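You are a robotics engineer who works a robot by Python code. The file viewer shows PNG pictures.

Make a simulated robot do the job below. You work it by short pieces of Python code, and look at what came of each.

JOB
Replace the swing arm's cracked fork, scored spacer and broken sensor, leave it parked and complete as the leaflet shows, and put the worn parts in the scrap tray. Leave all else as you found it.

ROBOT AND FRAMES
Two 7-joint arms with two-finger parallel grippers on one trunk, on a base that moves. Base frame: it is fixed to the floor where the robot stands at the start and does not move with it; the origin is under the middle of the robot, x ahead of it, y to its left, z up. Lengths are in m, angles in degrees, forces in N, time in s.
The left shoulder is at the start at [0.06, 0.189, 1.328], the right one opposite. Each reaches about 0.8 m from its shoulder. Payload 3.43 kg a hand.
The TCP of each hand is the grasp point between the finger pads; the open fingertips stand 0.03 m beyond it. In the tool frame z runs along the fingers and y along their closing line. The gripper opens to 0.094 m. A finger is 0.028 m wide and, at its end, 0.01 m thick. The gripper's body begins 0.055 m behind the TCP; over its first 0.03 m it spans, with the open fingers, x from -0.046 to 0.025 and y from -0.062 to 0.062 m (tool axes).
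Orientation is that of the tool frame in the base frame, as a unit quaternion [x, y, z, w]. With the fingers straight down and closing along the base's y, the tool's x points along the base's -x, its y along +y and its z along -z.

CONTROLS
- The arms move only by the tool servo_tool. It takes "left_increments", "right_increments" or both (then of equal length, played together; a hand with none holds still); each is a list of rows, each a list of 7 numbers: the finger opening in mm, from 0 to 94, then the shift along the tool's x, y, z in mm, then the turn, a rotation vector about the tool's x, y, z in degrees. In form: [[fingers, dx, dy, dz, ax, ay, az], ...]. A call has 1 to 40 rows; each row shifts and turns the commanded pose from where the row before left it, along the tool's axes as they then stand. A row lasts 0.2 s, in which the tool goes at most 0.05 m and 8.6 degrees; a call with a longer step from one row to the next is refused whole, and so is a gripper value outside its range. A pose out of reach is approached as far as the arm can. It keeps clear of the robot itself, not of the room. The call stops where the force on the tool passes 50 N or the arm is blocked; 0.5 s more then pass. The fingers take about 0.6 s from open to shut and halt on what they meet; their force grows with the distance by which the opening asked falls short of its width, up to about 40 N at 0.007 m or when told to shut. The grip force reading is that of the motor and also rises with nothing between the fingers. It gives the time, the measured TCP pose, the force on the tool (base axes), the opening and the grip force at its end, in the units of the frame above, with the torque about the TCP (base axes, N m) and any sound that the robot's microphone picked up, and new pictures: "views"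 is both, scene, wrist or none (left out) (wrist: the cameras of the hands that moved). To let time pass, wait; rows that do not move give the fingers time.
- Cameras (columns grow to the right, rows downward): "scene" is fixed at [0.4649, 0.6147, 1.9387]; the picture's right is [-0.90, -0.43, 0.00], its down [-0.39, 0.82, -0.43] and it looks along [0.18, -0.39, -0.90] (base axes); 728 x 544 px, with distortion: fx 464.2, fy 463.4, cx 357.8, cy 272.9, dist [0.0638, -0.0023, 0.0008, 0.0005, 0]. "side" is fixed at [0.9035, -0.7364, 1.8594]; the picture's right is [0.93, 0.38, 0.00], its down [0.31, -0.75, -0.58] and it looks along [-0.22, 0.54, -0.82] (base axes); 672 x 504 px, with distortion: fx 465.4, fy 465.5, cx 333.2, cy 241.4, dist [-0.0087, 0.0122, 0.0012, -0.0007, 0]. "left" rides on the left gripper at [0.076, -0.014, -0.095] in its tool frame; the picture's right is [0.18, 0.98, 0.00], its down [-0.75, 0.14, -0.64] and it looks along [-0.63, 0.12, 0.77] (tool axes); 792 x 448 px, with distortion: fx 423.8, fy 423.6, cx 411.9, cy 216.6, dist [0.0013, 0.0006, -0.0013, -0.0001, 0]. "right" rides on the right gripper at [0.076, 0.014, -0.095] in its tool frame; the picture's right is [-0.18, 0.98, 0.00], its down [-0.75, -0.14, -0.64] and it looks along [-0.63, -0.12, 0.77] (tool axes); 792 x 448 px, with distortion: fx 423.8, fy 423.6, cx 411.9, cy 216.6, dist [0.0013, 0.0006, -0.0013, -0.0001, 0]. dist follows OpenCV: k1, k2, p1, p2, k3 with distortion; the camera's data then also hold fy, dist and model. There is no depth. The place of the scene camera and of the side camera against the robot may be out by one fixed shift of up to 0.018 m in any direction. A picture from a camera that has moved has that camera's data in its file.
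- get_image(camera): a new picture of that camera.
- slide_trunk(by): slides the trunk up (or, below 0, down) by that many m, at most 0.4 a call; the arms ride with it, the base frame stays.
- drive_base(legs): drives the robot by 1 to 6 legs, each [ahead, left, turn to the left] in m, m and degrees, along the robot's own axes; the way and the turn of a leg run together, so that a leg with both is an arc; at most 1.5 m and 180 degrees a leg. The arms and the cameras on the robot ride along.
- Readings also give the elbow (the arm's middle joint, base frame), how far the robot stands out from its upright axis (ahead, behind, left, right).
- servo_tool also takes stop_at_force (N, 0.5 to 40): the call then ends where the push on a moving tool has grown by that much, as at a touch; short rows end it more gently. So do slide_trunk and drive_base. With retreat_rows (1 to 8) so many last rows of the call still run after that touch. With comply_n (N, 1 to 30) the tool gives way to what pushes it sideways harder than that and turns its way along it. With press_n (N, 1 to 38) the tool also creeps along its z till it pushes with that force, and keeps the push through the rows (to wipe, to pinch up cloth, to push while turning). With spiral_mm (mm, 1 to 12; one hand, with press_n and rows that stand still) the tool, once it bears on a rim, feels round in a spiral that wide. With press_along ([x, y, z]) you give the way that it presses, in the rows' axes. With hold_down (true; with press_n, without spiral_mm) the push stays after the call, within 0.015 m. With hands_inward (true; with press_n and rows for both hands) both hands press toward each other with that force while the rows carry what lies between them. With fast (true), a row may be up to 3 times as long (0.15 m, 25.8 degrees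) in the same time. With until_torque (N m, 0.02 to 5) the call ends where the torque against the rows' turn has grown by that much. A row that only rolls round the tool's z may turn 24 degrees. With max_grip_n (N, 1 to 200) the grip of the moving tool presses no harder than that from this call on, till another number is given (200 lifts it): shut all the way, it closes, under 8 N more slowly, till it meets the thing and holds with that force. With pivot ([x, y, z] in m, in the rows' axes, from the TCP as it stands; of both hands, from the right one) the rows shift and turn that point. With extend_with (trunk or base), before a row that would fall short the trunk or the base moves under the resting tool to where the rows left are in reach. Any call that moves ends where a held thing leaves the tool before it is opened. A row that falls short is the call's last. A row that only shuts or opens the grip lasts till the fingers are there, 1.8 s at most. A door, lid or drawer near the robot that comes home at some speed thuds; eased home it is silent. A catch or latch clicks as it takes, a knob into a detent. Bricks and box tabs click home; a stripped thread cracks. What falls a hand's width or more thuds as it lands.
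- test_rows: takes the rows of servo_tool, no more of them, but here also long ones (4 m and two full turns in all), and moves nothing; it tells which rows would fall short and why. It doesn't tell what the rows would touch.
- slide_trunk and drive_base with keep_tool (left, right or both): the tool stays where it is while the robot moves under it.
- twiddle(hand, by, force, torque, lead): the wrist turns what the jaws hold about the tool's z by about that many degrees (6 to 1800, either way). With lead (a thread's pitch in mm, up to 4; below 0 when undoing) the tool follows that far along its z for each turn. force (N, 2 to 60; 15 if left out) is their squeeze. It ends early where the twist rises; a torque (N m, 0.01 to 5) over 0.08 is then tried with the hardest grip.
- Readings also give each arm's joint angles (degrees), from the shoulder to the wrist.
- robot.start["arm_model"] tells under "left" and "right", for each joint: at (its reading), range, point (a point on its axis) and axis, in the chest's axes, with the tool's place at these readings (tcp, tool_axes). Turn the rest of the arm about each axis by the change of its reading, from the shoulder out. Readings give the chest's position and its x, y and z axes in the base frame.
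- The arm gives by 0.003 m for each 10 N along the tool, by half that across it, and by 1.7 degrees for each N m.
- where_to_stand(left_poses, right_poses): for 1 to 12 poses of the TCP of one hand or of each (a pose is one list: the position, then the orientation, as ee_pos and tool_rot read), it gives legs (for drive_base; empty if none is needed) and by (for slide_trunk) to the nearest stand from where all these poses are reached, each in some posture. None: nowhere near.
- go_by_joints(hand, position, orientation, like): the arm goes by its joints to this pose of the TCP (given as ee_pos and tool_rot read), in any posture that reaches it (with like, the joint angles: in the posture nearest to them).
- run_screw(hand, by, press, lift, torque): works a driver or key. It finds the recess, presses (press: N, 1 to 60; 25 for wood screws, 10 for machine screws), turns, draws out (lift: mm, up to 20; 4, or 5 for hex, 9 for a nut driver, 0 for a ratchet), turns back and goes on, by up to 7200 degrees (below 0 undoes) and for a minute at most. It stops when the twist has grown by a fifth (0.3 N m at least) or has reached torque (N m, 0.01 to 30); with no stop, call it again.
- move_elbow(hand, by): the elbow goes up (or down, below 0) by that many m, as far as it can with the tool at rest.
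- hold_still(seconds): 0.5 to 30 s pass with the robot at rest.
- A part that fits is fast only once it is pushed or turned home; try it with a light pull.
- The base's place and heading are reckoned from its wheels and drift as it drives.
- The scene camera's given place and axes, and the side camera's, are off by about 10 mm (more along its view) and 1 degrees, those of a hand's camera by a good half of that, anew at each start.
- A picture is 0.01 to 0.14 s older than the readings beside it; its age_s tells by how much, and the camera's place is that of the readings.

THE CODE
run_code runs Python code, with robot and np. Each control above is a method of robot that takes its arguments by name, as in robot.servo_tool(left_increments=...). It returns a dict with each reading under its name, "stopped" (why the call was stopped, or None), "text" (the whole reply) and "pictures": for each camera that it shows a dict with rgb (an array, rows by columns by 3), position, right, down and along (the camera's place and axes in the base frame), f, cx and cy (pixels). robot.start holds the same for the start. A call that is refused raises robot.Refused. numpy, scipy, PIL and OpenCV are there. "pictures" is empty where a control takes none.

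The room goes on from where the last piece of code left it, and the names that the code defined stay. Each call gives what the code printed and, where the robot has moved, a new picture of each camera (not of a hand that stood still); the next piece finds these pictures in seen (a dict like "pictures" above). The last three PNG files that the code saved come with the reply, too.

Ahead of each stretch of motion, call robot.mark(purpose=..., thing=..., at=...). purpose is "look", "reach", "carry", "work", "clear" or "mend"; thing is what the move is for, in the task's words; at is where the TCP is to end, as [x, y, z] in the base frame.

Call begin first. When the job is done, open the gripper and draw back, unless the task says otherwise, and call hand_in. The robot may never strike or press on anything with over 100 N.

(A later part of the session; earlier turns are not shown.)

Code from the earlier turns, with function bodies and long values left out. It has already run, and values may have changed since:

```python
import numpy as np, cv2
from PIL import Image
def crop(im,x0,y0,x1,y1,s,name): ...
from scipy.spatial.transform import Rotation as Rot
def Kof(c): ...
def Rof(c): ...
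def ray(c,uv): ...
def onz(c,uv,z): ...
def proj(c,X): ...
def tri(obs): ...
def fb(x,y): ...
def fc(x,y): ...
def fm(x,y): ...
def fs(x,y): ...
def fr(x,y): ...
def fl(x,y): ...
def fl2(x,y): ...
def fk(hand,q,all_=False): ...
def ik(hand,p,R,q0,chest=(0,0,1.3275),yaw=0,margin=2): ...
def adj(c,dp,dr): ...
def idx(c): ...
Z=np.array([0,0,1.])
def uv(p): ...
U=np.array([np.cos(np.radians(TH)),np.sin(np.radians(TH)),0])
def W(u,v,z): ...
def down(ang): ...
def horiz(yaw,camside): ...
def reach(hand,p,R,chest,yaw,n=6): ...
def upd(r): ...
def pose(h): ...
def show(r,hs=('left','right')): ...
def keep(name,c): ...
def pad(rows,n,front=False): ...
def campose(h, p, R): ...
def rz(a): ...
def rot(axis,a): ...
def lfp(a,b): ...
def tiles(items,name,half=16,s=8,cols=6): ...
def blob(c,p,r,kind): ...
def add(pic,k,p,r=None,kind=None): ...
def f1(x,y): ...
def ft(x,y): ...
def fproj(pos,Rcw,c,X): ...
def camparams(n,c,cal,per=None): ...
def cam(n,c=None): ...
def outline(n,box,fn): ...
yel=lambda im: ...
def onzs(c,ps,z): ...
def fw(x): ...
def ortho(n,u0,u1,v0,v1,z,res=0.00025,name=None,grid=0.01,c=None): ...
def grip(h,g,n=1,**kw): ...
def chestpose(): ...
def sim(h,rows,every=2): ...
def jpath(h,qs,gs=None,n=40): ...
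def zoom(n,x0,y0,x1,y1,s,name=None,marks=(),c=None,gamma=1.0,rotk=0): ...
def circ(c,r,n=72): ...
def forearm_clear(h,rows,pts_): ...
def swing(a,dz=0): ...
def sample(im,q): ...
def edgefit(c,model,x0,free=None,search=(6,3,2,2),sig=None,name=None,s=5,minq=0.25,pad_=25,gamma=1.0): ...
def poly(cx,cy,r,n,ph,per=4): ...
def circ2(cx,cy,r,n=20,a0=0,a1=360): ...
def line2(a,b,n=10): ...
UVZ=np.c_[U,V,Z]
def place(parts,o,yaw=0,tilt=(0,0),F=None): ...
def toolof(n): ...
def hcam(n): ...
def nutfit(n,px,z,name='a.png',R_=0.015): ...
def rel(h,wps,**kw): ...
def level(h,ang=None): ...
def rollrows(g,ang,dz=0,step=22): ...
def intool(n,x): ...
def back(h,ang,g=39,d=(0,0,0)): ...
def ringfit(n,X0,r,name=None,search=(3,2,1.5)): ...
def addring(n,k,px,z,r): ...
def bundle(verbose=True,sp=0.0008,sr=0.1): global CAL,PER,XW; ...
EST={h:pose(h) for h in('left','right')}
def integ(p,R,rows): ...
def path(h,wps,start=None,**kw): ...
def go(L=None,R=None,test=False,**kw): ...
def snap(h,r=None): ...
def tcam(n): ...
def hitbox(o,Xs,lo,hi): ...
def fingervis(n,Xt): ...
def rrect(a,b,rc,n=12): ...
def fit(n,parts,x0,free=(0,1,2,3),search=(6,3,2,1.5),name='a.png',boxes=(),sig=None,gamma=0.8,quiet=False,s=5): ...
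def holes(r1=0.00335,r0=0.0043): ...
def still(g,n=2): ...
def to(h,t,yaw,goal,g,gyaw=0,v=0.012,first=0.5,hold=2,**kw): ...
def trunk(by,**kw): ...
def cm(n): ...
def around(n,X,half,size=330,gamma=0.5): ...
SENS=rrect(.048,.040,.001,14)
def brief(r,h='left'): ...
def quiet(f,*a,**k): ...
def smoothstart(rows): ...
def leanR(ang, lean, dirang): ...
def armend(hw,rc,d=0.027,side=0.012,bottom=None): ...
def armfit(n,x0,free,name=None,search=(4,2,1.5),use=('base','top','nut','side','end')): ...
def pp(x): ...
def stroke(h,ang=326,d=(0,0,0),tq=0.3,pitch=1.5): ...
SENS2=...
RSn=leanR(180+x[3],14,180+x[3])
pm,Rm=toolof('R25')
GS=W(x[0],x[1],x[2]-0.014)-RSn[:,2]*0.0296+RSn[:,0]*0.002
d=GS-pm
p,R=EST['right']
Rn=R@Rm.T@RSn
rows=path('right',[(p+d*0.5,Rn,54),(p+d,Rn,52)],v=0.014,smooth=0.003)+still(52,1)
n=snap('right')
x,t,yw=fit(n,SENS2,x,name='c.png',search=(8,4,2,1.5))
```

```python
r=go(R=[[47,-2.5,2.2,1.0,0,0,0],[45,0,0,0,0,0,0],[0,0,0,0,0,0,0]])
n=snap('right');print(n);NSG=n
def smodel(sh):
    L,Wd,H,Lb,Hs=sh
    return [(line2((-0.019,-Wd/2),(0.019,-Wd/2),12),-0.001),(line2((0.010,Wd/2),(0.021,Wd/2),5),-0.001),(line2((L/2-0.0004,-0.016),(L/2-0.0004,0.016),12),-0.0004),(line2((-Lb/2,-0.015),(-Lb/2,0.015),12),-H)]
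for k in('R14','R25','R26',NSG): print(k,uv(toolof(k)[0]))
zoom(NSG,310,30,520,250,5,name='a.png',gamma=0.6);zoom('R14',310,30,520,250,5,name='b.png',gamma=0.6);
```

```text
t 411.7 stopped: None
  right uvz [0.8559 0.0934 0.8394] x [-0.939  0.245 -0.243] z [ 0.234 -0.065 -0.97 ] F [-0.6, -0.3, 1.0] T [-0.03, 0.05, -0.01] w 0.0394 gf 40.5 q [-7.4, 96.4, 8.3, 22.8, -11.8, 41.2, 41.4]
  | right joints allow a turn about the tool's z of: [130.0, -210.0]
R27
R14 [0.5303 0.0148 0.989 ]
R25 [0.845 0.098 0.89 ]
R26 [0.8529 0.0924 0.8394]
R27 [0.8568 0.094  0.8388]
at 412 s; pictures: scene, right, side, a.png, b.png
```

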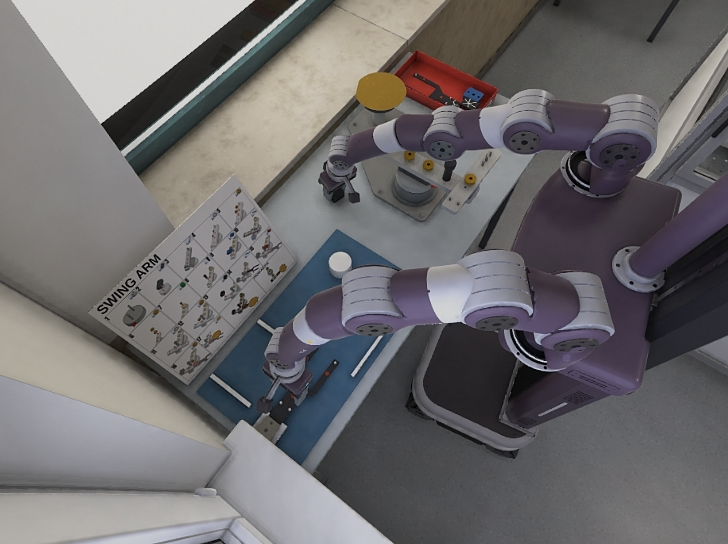

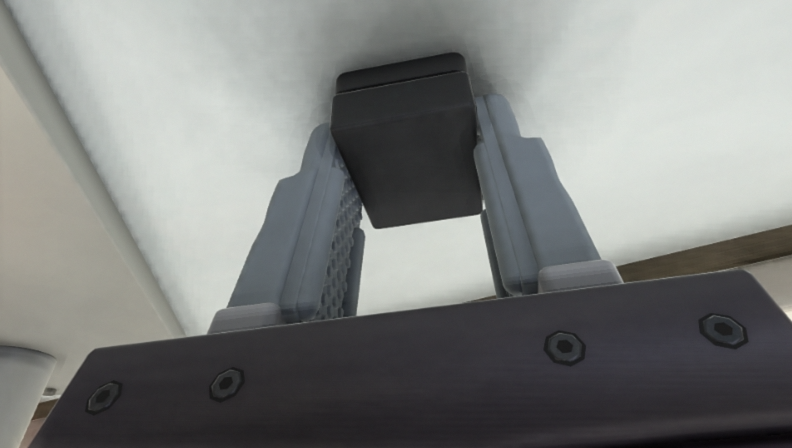

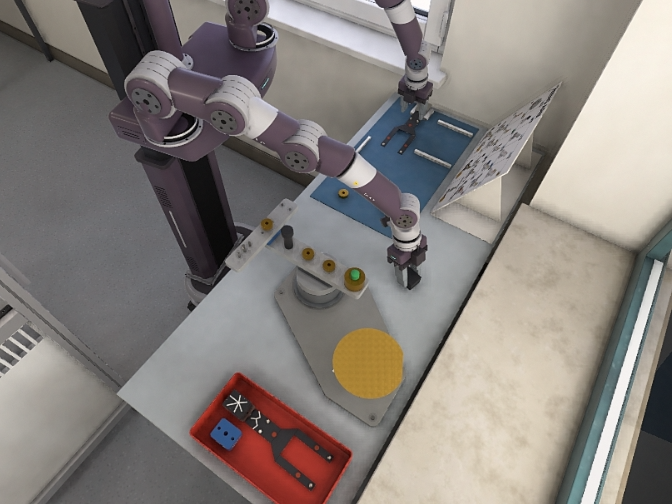

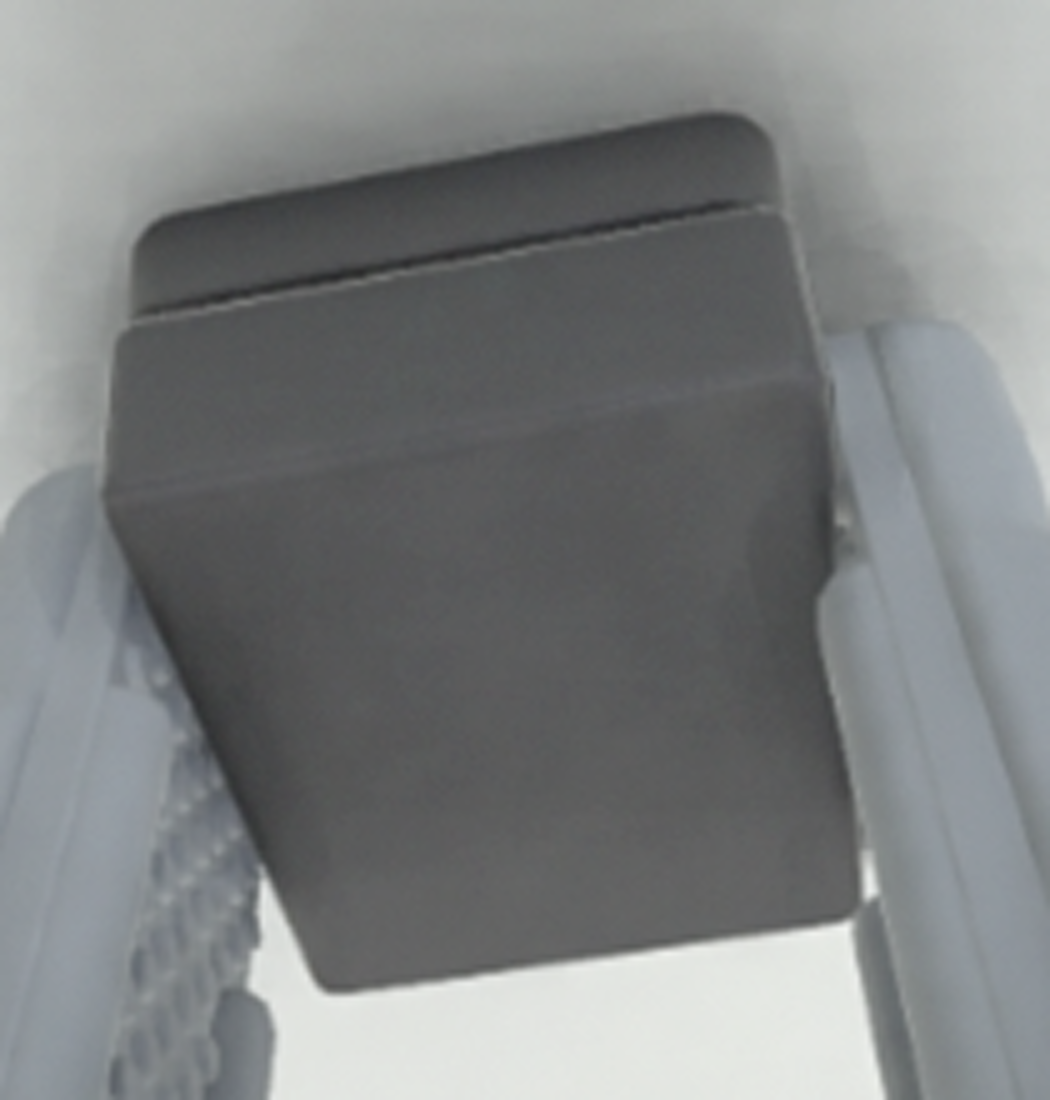

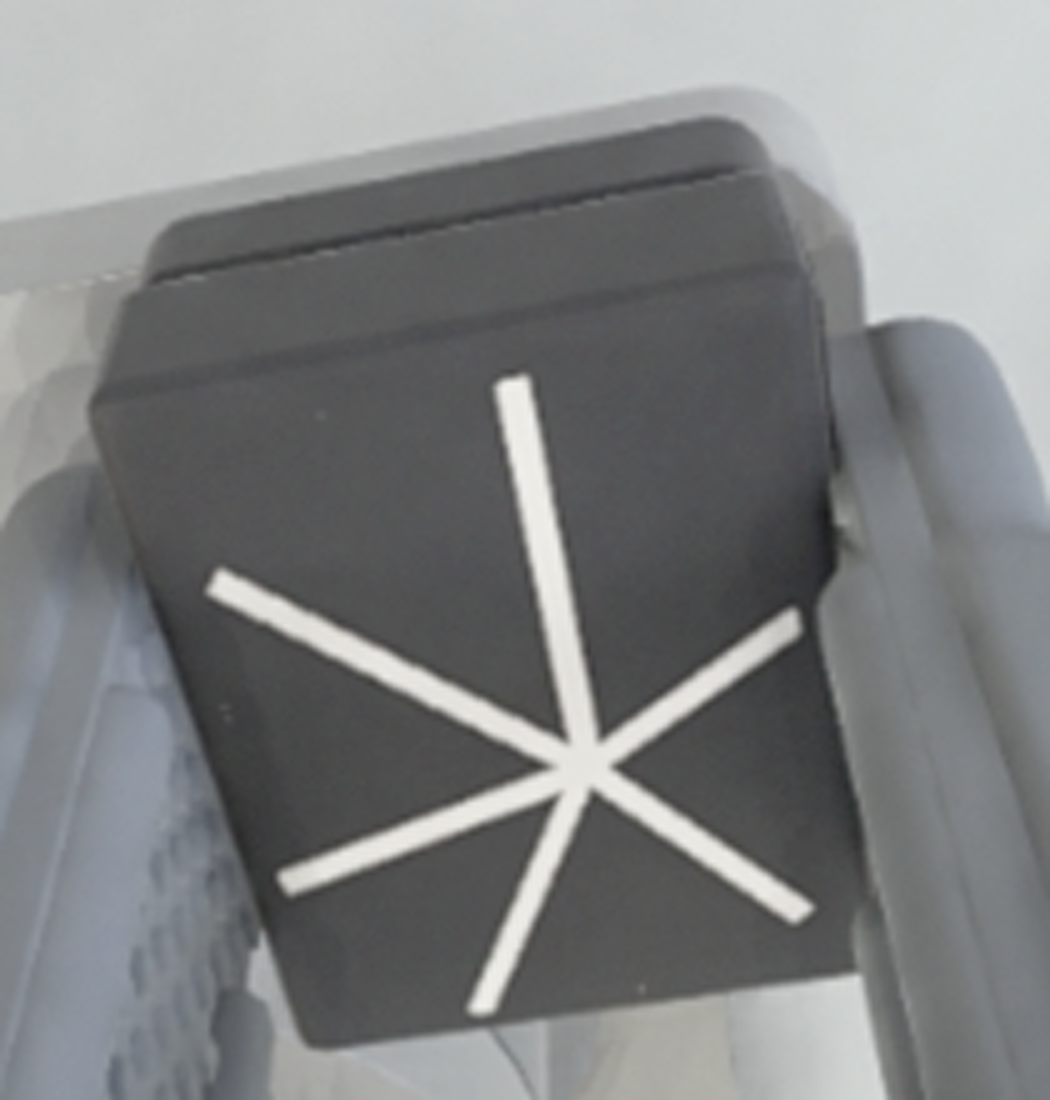

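```python
def smodel(L,H,Lb,rc=0.004,right=True,near=True):
    ps=[(line2((-0.019,-0.02),(0.019,-0.02),12),-0.0012),(line2((L/2-0.0004,-0.016),(L/2-0.0004,0.016),12),-0.0004),(line2((-Lb/2,-0.015),(-Lb/2,0.015),12),-H),
        (circ2(-Lb/2+rc,0.02-rc,rc,4,105,195),-H),(circ2(-Lb/2+rc,-0.02+rc,rc,4,185,275),-H)]
    ps+=[(line2((-0.019 if right else 0.014,0.02),(0.021,0.02),12 if right else 4),-0.0012)]
    return ps
for k,x0,rt,nm in(('R25',[0.8634,0.0919,0.8245,-14.6],True,'a.png'),('R26',[0.8636,0.092,0.825,-14.6],True,'b.png'),('R14',[0.5295,0.015,0.978,1.6],False,'c.png')):
    c=hcam(k)
    m=lambda x:place(smodel(x[4],x[5],x[4],right=rt),x[:3],x[3])
    xx,e=edgefit(c,m,[*x0,0.048,0.027],search=(6,3,2,1.5),name=nm,gamma=0.6,sig=[1,1,1,10,0.0002,0.005]);print(k,np.round(xx,4),round(e,2),'bottom z',round(xx[2]-xx[5],4))
    p,R=toolof(k)
    for lab,px in {'R25':[('neartop',(320+480/6,282/6)),('seam',(320+470/6,148/6))],'R26':[],'R14':[('neartop',(310+450/5,30+330/5)),('seam',(310+450/5,30+227/5))]}[k]:
        # height at which the ray meets the near face
        o=c['position'];X1=onz(c,px,xx[2]);dv=X1-o;ax_=UVZ@rz(xx[3])[:,0];s=((W(*xx[:3])-ax_*xx[4]/2-o)@ax_)/(dv@ax_);print('  ',lab,round((o+s*dv)[2]-xx[2],4))
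```

```text
R25 [  0.8633   0.0919   0.8233 -14.6625   0.048    0.0271] 0.06 bottom z 0.7963
   neartop -0.0016
   seam -0.0168
R26 [  0.8633   0.0921   0.8242 -14.4989   0.048    0.0266] 0.07 bottom z 0.7976
R14 [0.5305 0.0151 0.976  1.6398 0.0481 0.029 ] 0.08 bottom z 0.9469
   neartop -0.0038
   seam -0.0185
at 412 s; pictures: a.png, b.png, c.png
```

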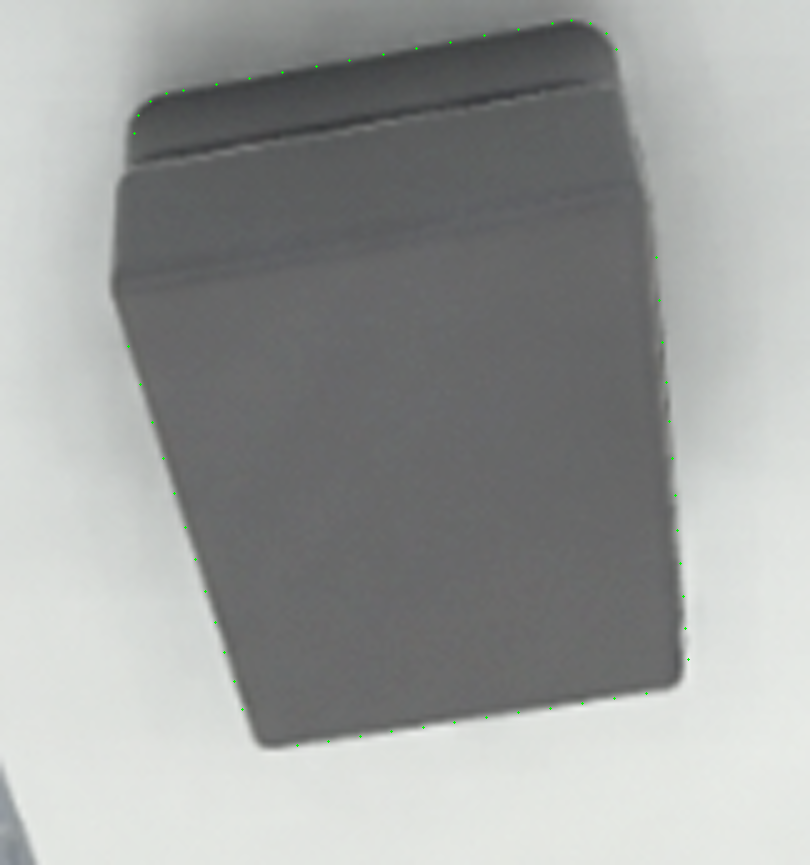

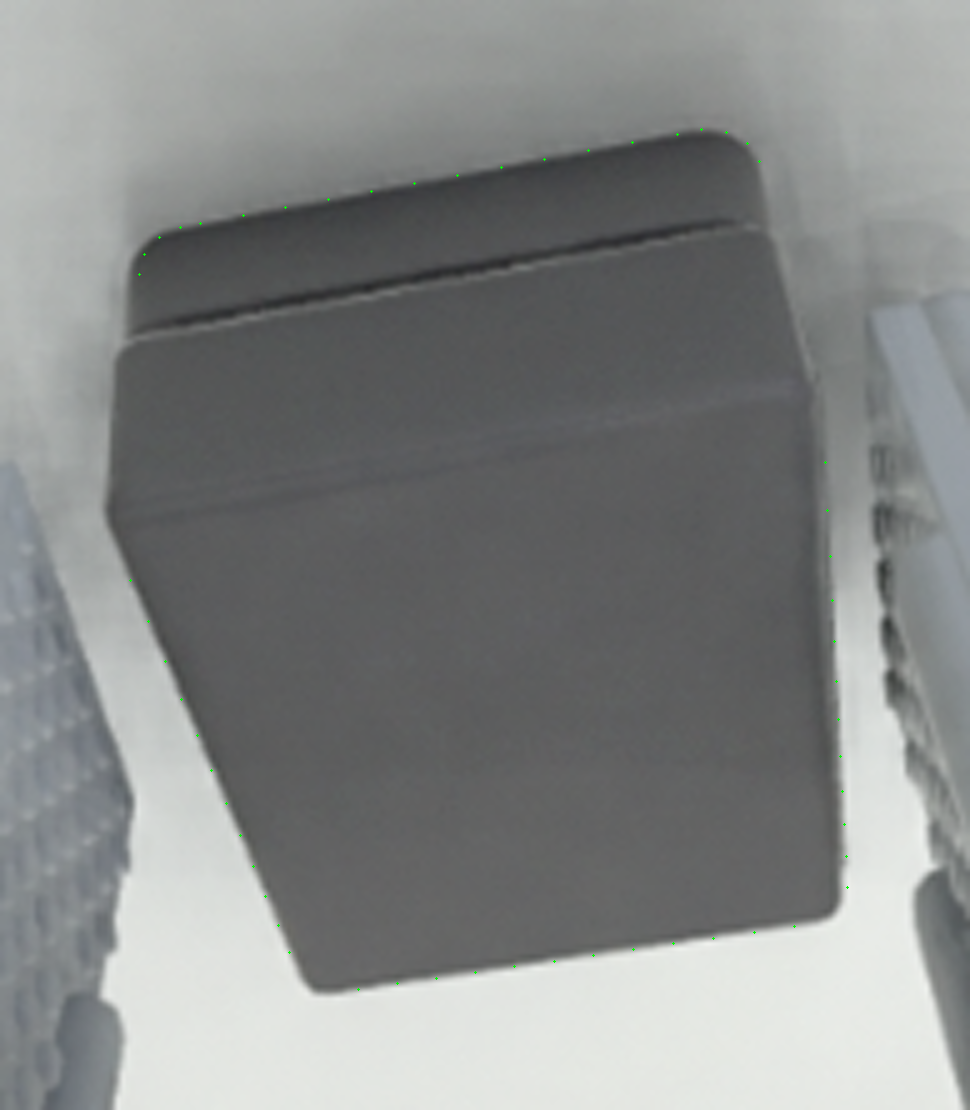

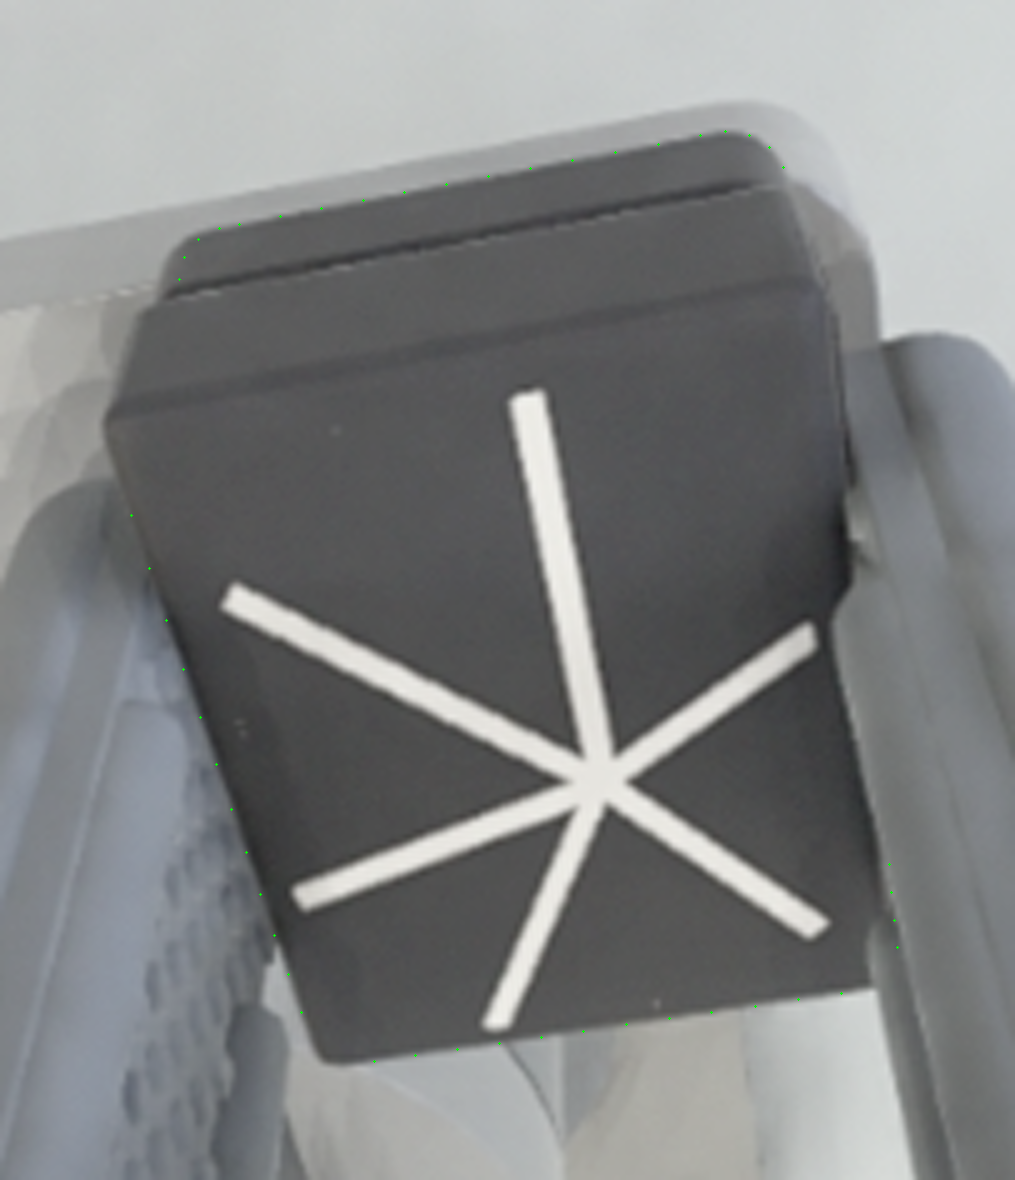

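```python
for L_ in(0.049,0.050,0.051):
  print('L',L_)
  for k,x0,rt,nm in(('R25',[0.8630,0.0919,0.8235,-14.6],True,'a.png'),('R26',[0.8630,0.092,0.824,-14.6],True,'b.png'),('R27',[0.8630,0.092,0.824,-14.6],False,None),('R14',[0.5295,0.015,0.976,1.6],False,'c.png')):
    c=hcam(k)
    m=lambda x:place(smodel(L_,x[4],L_,right=rt),x[:3],x[3])
    xx,e=edgefit(c,m,[*x0,0.025],search=(6,3,2,1.5),name=nm if L_==0.05 else None,gamma=0.6);o_=[]
    for lab,px in {'R25':[('neartop',(320+480/6,282/6)),('seam',(320+470/6,148/6))],'R26':[],'R27':[('neartop',(310+450/5,30+440/5)),('seam',(310+450/5,30+262/5))],'R14':[('neartop',(310+450/5,30+330/5)),('seam',(310+450/5,30+227/5))]}[k]:
        o=c['position'];X1=onz(c,px,xx[2]);dv=X1-o;ax_=UVZ@rz(xx[3])[:,0];s=((W(*xx[:3])-ax_*L_/2-o)@ax_)/(dv@ax_);o_.append(round((o+s*dv)[2]-xx[2],4))
    print('  ',k,np.round(xx,4),round(e,2),'bottom z',round(xx[2]-xx[4],4),o_,np.round(intool(k,xx),2))
```

```text
L 0.049
   R25 [  0.8628   0.0921   0.8233 -14.6598   0.0252] 0.05 bottom z 0.7981 [np.float64(-0.0001), np.float64(-0.015)] [-1.9  -1.58 69.21]
   R26 [  0.8627   0.0922   0.8243 -14.5178   0.0251] 0.07 bottom z 0.7991 [] [-5.54  2.38 17.03]
   R27 [  0.8641   0.0922   0.8239 -14.7467   0.0261] 0.06 bottom z 0.7978 [np.float64(-0.0006), np.float64(-0.0159)] [-3.69  0.07 16.33]
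   R14 [0.5303 0.015  0.9757 1.6444 0.0268] 0.08 bottom z 0.9489 [np.float64(-0.0019), np.float64(-0.0164)] [-0.04  0.24 13.3 ]
L 0.05
   R25 [  0.8624   0.0922   0.8232 -14.6709   0.0234] 0.06 bottom z 0.7999 [np.float64(0.0015), np.float64(-0.0133)] [-1.48 -1.56 69.18]
   R26 [  0.8624   0.0923   0.8242 -14.4887   0.0237] 0.05 bottom z 0.8005 [] [-5.14  2.37 17.01]
   R27 [  0.8637   0.0922   0.8238 -14.6845   0.0246] 0.06 bottom z 0.7992 [np.float64(0.0005), np.float64(-0.0146)] [-3.29  0.05 16.31]
   R14 [0.5301 0.0149 0.9754 1.6628 0.0244] 0.08 bottom z 0.951 [np.float64(0.0001), np.float64(-0.0141)] [ 0.2   0.14 13.6 ]
L 0.051
   R25 [  0.8619   0.0923   0.8232 -14.6891   0.0215] 0.07 bottom z 0.8017 [np.float64(0.0031), np.float64(-0.0116)] [-1.02 -1.54 69.08]
   R26 [  0.862    0.0924   0.8241 -14.489    0.0223] 0.06 bottom z 0.8018 [] [-4.73  2.36 16.95]
   R27 [  0.8636   0.0922   0.8235 -14.6638   0.0235] 0.07 bottom z 0.8001 [np.float64(0.0015), np.float64(-0.0135)] [-3.15 -0.01 16.57]
   R14 [0.5303 0.0148 0.9746 1.5922 0.0228] 0.09 bottom z 0.9518 [np.float64(0.0015), np.float64(-0.0126)] [ 0.   -0.01 14.35]
at 412 s; pictures: a.png, b.png, c.png
```

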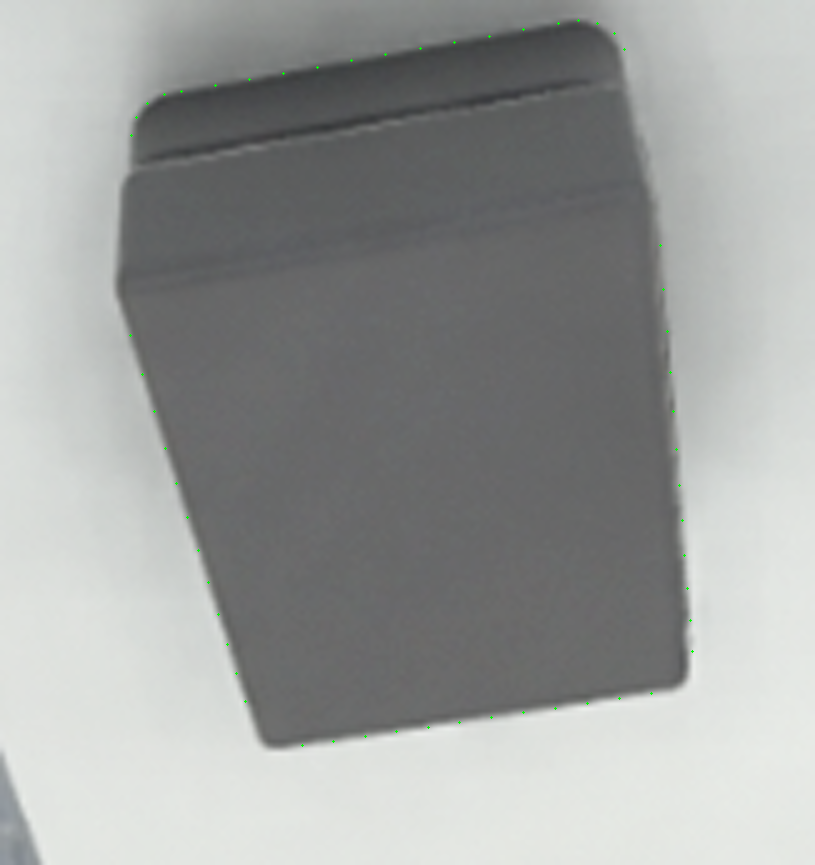

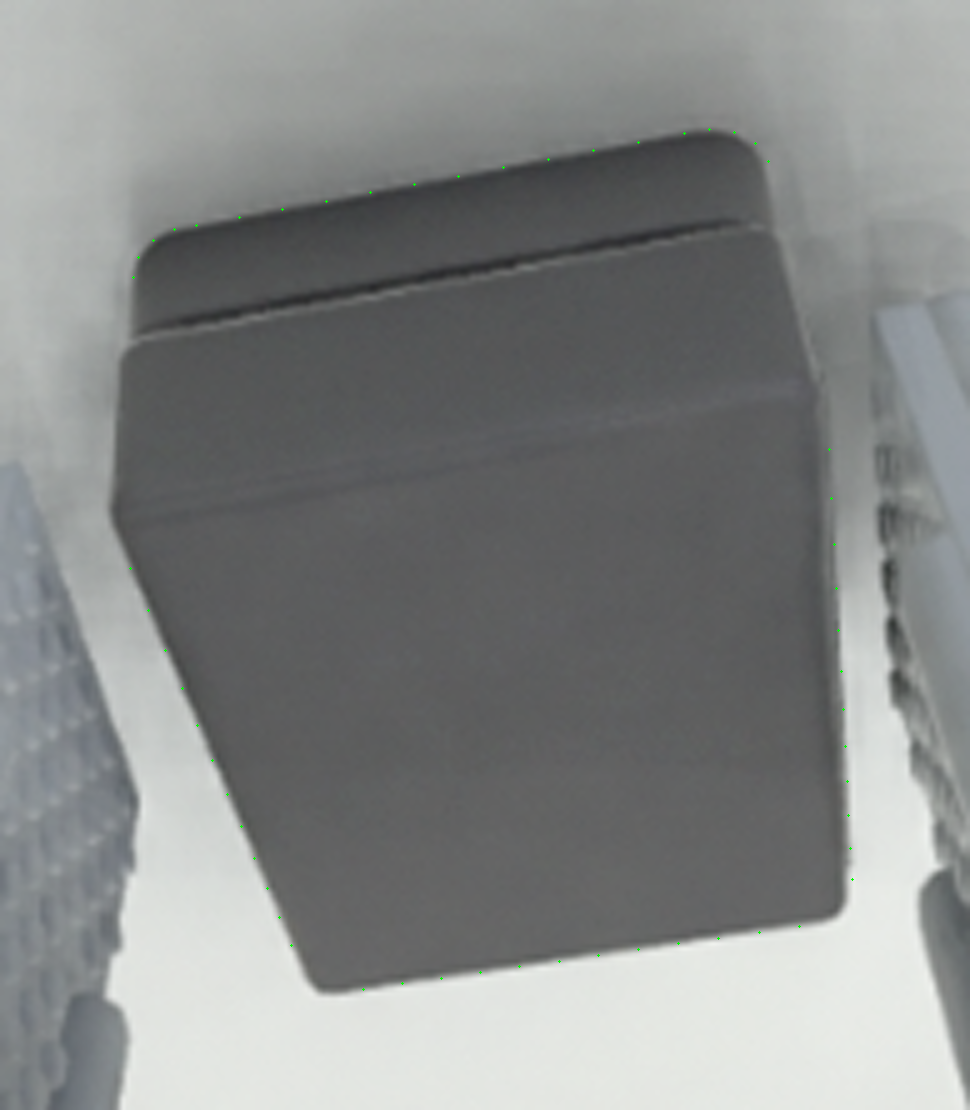

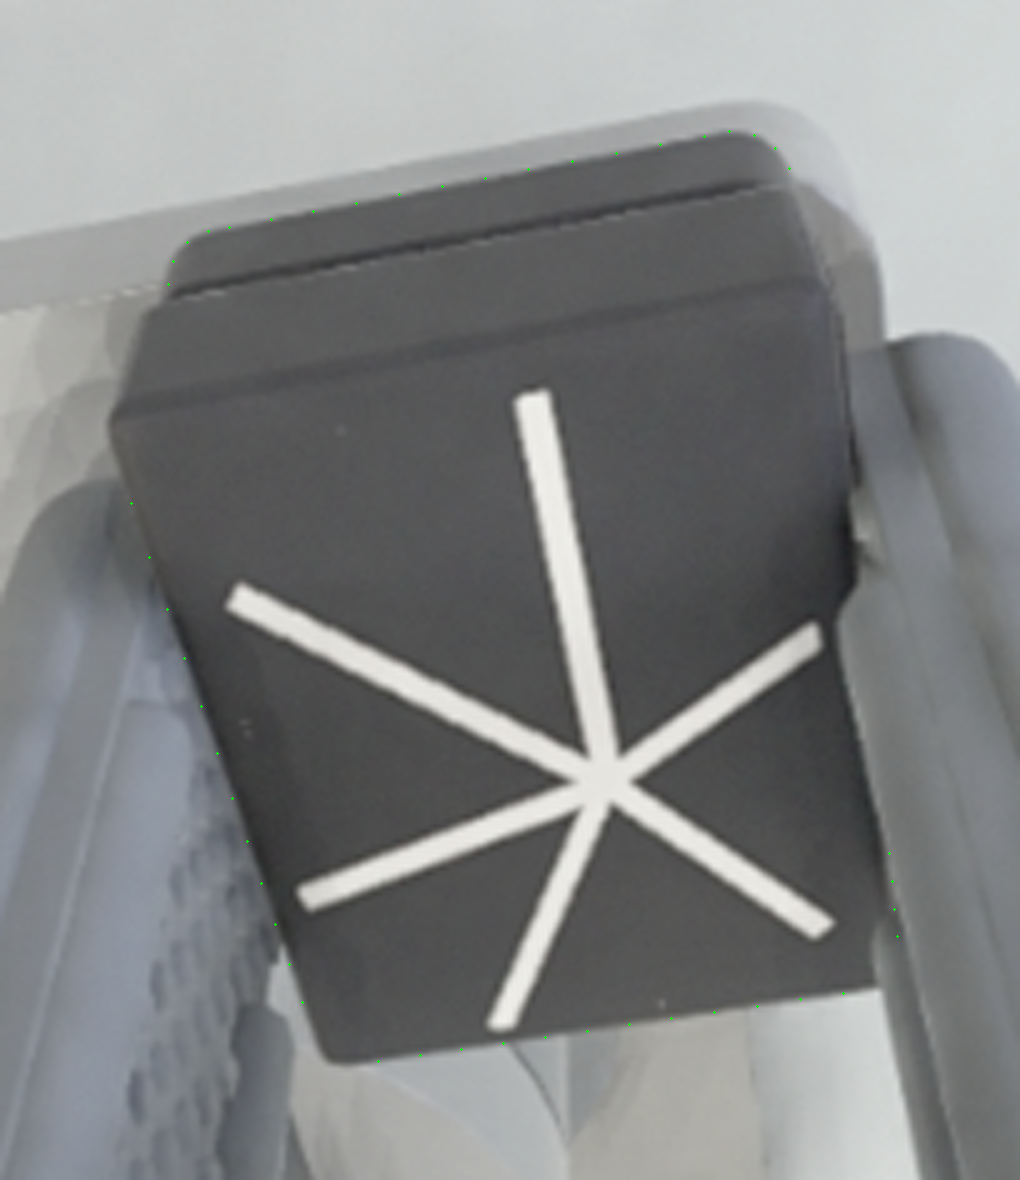

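```python
SENS3=smodel(0.05,0.024,0.05,right=False)
xs,ts,yws=fit('R27',SENS3,[0.8635,0.0922,0.8238,-14.65],name=None,search=(3,2,1.5))
pm,Rm=toolof('R27');SB=Rm.T@(W(xs[0],xs[1],xs[2]-0.024)-pm);SR=Rm.T@UVZ@rz(xs[3]);print(SB)
LKS=[(line2((0.0,0.022),(0.05,0.022),12),0),(circ2(0.019,0,0.0035,14),0)]
xl,_,_=fit('R14',LKS+[(line2((0.099,0.012),(0.099,0.016),3),0)],[0.5315,-0.0595,0.9514,91.6],free=(0,1,3),name='a.png')
xo,_,_=fit('R14',SENS3,[0.5301,0.0149,0.9754,1.66],name=None,search=(3,2,1.5))
print('old sensor in link frame',rz(xl[3]).T@(xo[:3]-xl[:3]))
Rt=UVZ@rz(-0.2)@SR.T
tg=W(0.5315,0.0160,0.9526+0.027)-Rt@SB
p,R=EST['right']
robot.mark(purpose='carry',thing='new sensor',at=list(tg-Z*0.027))
wps=[(p+Z*0.04-U*0.012,R,0),(W(0.72,0.085,0.99),leanR(172,14,172),0),(W(0.58,0.045,1.06),Rt,0),(tg+Z*0.025,Rt,0),(tg,Rt,0)]
rows=path('right',wps,v=0.04,w=7,smooth=0.02)+still(0,2)
sim('right',rows,3);go(R=rows,test=True);
```

```text
R27 world [0.8631 0.0926 0.8243] [-14.66   0.     0.  ] | tool [-2.72  0.22 15.65] yaw 179.89 res 0.06 n 43
[0.0031 0.0003 0.0389]
R14 world [ 0.5316 -0.0599  0.9514] [91.41  0.    0.  ] | tool [  0.65 -74.79  37.38] yaw 90.06 res 0.12 n 23
R14 world [0.5299 0.015  0.9756] [1.69 0.   0.  ] | tool [ 0.41  0.2  13.37] yaw 179.79 res 0.08 n 44
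old sensor in link frame [ 0.0749 -0.0001  0.0242]
0 tcp [0.85  0.093 0.86 ] wrist [0.802 0.107 1.059] elbow [0.587 0.034 1.211] [ -8.  87.  15.  29. -13.  38.  43.] 0.0
3 tcp [0.77  0.089 0.946] wrist [0.721 0.098 1.145] elbow [0.557 0.035 1.353] [-10.  48.  38.  61. -20.  22.  49.] 0.0
6 tcp [0.675 0.072 1.013] wrist [0.626 0.078 1.212] elbow [0.491 0.02  1.442] [-12.  19.  50.  85. -28.  15.  55.] 0.0
9 tcp [0.572 0.041 1.057] wrist [0.522 0.042 1.256] elbow [ 0.405 -0.014  1.496] [-14.  -9.  61. 107. -36.  11.  60.] 0.0
12 tcp [0.526 0.016 1.019] wrist [0.476 0.017 1.218] elbow [ 0.395 -0.019  1.476] [ -13.  -16.   74.  111. -100.    6.  124.] 0.0
14 tcp [0.526 0.016 1.019] wrist [0.476 0.017 1.218] elbow [ 0.395 -0.019  1.476] [ -13.  -16.   74.  111. -100.    6.  124.] 0.0
15 rows: every row is in reach
at 412 s; pictures: scene, side, a.png
```

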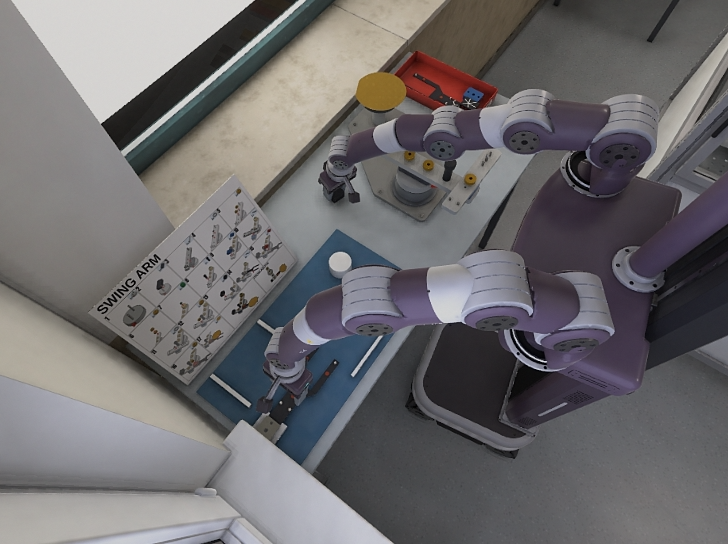

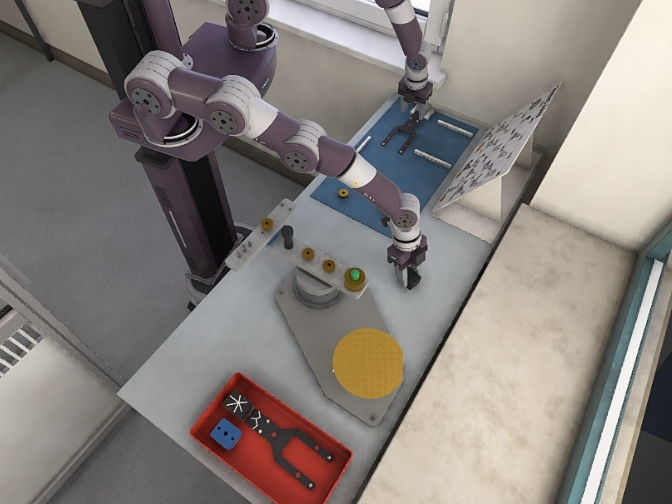

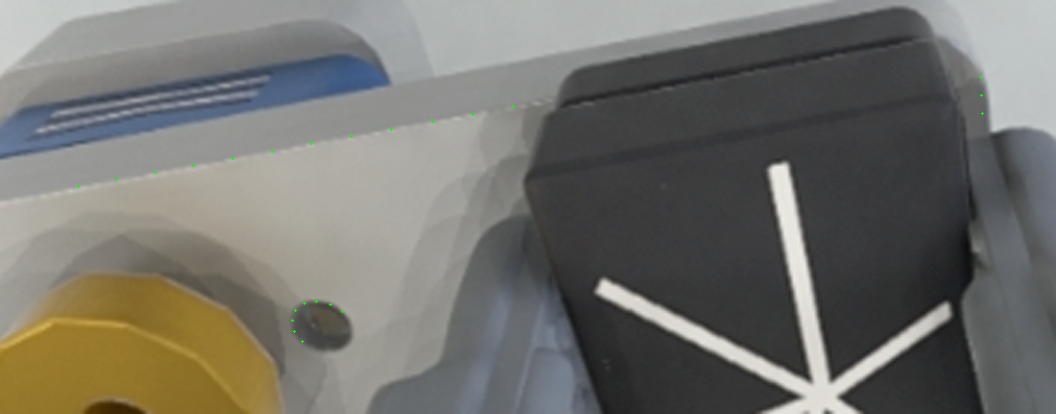

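```python
r=go(R=rows)
n=snap('right');print(n)
pm,Rm=toolof(n)
def heldpose(n,B,Rr,h):
    pm,Rm=toolof(n);M=UVZ.T@Rm@Rr;yaw=np.degrees(np.arctan2(M[1,0],M[0,0]));tl=np.degrees(Rot.from_matrix(M@rz(yaw).T).as_rotvec())
    return np.r_[uv(pm+Rm@B+Rm@Rr[:,2]*h),yaw,tl[:2]]
x0=heldpose(n,SB,SR,0.024);print(np.round(x0,4))
xs,ts,yws=fit(n,SENS3,x0,name='a.png',search=(3,2,1.5))
```

```text
t 415.0 stopped: None
  right uvz [0.5222 0.0157 1.0153] x [-0.97   0.005 -0.242] z [ 0.242 -0.007 -0.97 ] F [-0.2, -0.4, -0.3] T [-0.01, 0.02, 0.0] w 0.0394 gf 39.7 q [-13.8, -19.1, 77.3, 109.0, -89.3, 6.2, 113.9]
  | right joints allow a turn about the tool's z of: [50.0, -360.0]
R28
[ 0.5302  0.016   1.0002 -0.275  -0.1621  0.0381]
R28 world [0.5303 0.016  1.0001] [-0.29 -0.16  0.04] | tool [-2.8   0.25 15.76] yaw 179.9 res 0.09 n 44
at 415 s; pictures: scene, right, side, a.png
```

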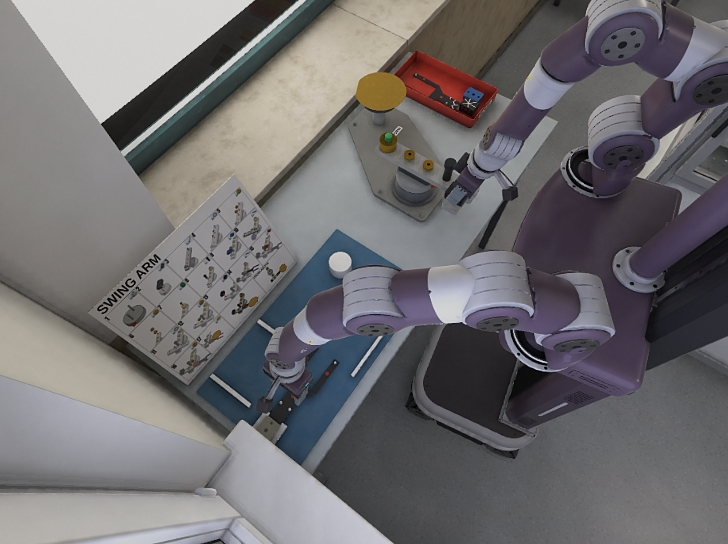

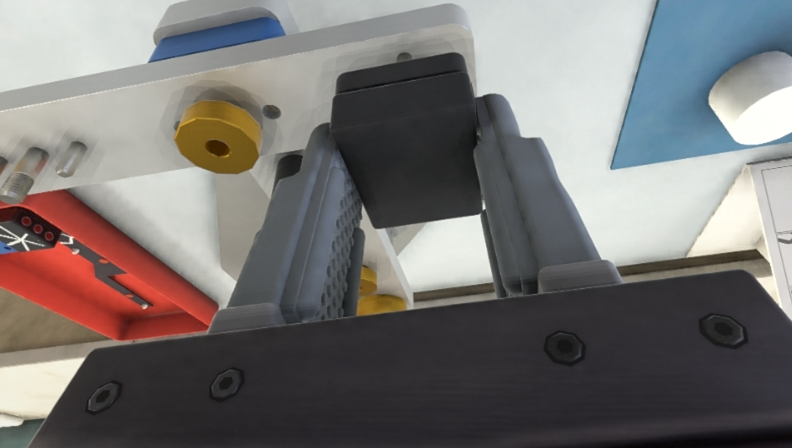

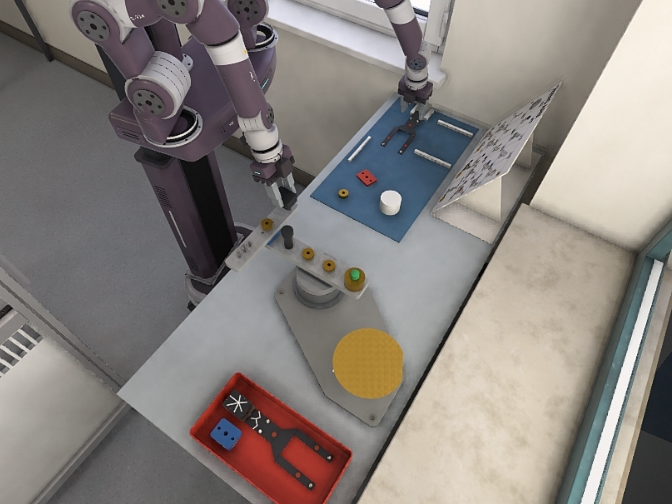

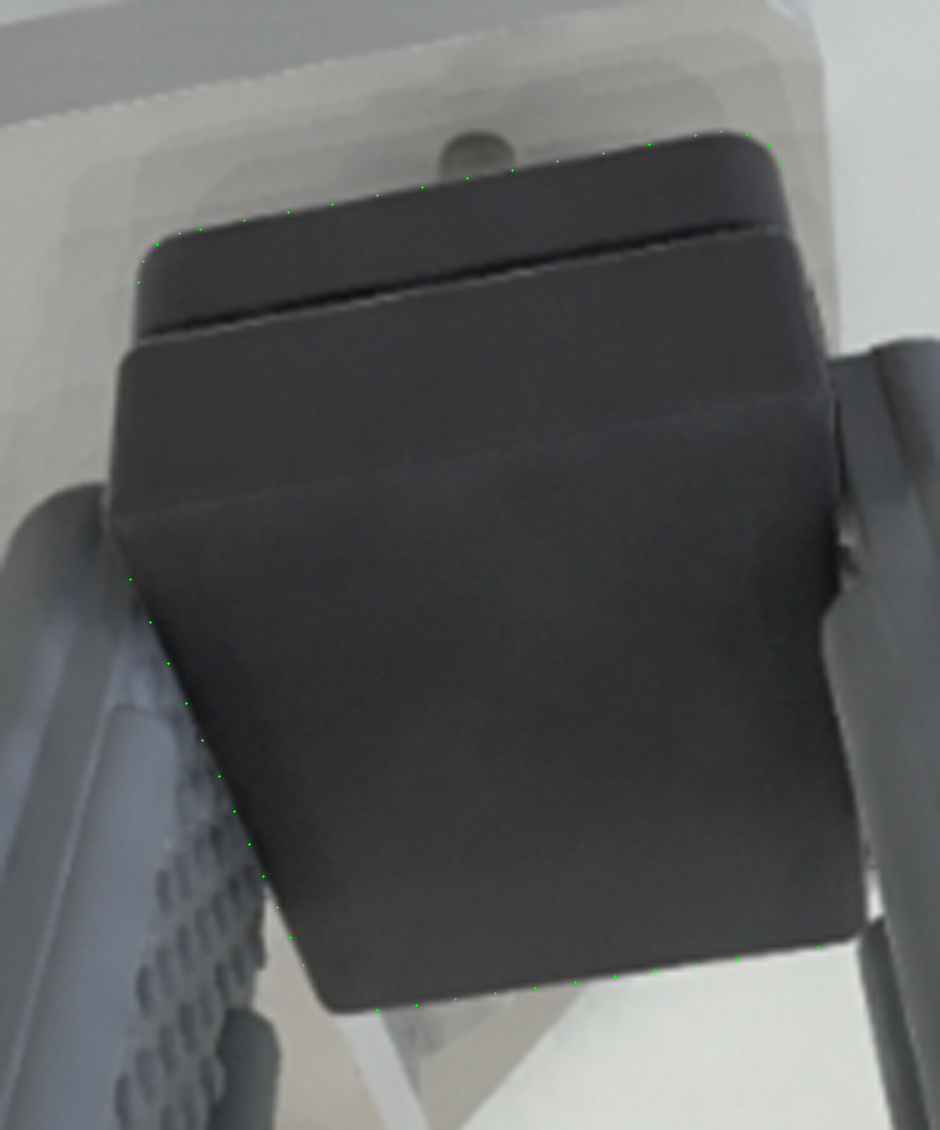

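```python
LKS2=[(line2((-0.07,0.022),(0.088,0.022),30),0),(circ2(0.019,0,0.0035,14),0),(line2((0.099,0.0),(0.099,0.014),6),0),(line2((-0.09,-0.022),(-0.03,-0.022),12),0),(circ2(0.075,0.012,0.00285,7,10,190),0)]
xl,tl,ywl=fit(n,LKS2,[0.5313,-0.059,0.952,89.8],name='a.png',search=(5,3,2,1.5))
xl2,_,_=fit(n,LKS2,[*xl[:2],0.9520,xl[3]],free=(0,1,3),name=None,search=(3,2,1.5))
for x_ in(xl,xl2):
    goal=np.array(x_[:3])+rz(x_[3])@np.array([0.075,0,0]);b=uv(toolof(n)[0]+toolof(n)[1]@SB)
    print('goal-bottom mm',np.round((goal-b)*1000,2),'yaw',x_[3]-90-xs[3])
```

```text
R28 world [ 0.5319 -0.0591  0.9522] [89.7  0.   0. ] | tool [  6.94 -74.59  63.09] yaw 89.98 res 0.2 n 69
R28 world [ 0.532  -0.0591  0.952 ] [89.7  0.   0. ] | tool [  6.88 -74.64  63.3 ] yaw 89.98 res 0.18 n 69
goal-bottom mm [  2.04   0.02 -24.02] yaw -0.007880884796742482
goal-bottom mm [  2.14  -0.04 -24.2 ] yaw -0.004413033177906034
at 415 s; pictures: a.png
```

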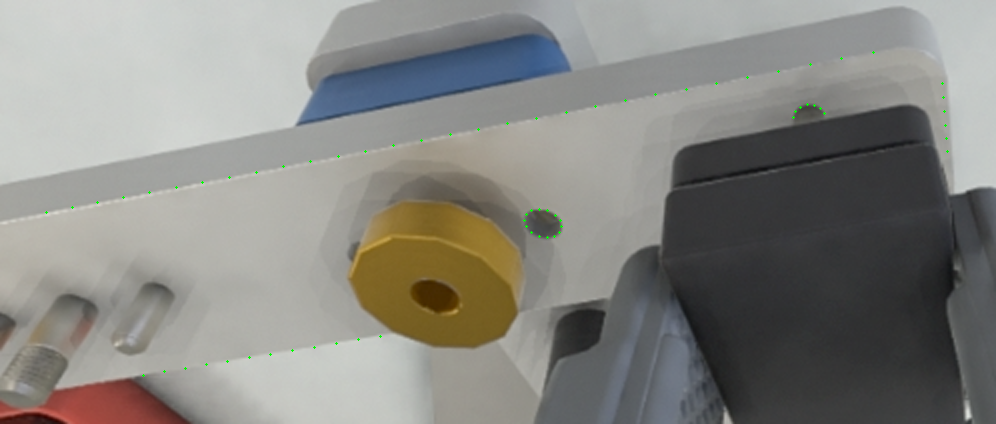

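```python
def wmove(h,ds,g,v=0.005,hold=0,yaw=0,**kw):
    """ds: list of world offsets in table mm from the commanded pose"""
    p,R=EST[h];Rn=Rot.from_rotvec(Z*np.radians(yaw)).as_matrix()@R
    rows=path(h,[(p+UVZ@np.array(d)/1000,Rn,g) for d in ds],v=v,smooth=0.001)+still(g,hold)
    return go(**{('L' if h=='left' else 'R'):rows},**kw)
r=wmove('right',[(1.6,0,-5),(1.6,0,-10)],0,hold=2)
n=snap('right')
LKS3=LKS2[:4]
xl,tl,ywl=fit(n,LKS3,[0.5313,-0.059,0.952,89.8],name='a.png',search=(5,3,2,1.5))
xs,ts,yws=fit(n,SENS3,heldpose(n,SB,SR,0.024),name=None,search=(3,2,1.5))
goal=np.array(xl[:3])+rz(xl[3])@np.array([0.075,0,0]);b=uv(toolof(n)[0]+toolof(n)[1]@SB)
print('goal-bottom mm',np.round((goal-b)*1000,2),'yaw',xl[3]-90-xs[3])
```

```text
t 416.2 stopped: None
  right uvz [0.5253 0.0152 1.0082] x [-0.97   0.005 -0.244] z [ 0.244 -0.007 -0.97 ] F [0.4, -0.3, -1.0] T [-0.01, -0.02, 0.03] w 0.0394 gf 39.8 q [-13.4, -19.1, 79.8, 106.8, -92.5, 6.1, 116.7]
  | right joints allow a turn about the tool's z of: [50.0, -360.0]
R29 world [ 0.5315 -0.0591  0.9524] [89.8  0.   0. ] | tool [  7.15 -74.1   56.01] yaw 89.95 res 0.19 n 62
R29 world [0.5318 0.0155 0.9934] [-0.26 -0.23  0.  ] | tool [-2.81  0.25 15.78] yaw 179.92 res 0.09 n 44
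goal-bottom mm [  0.06   0.53 -17.12] yaw 0.05990727931804901
at 416 s; pictures: scene, right, side, a.png
```

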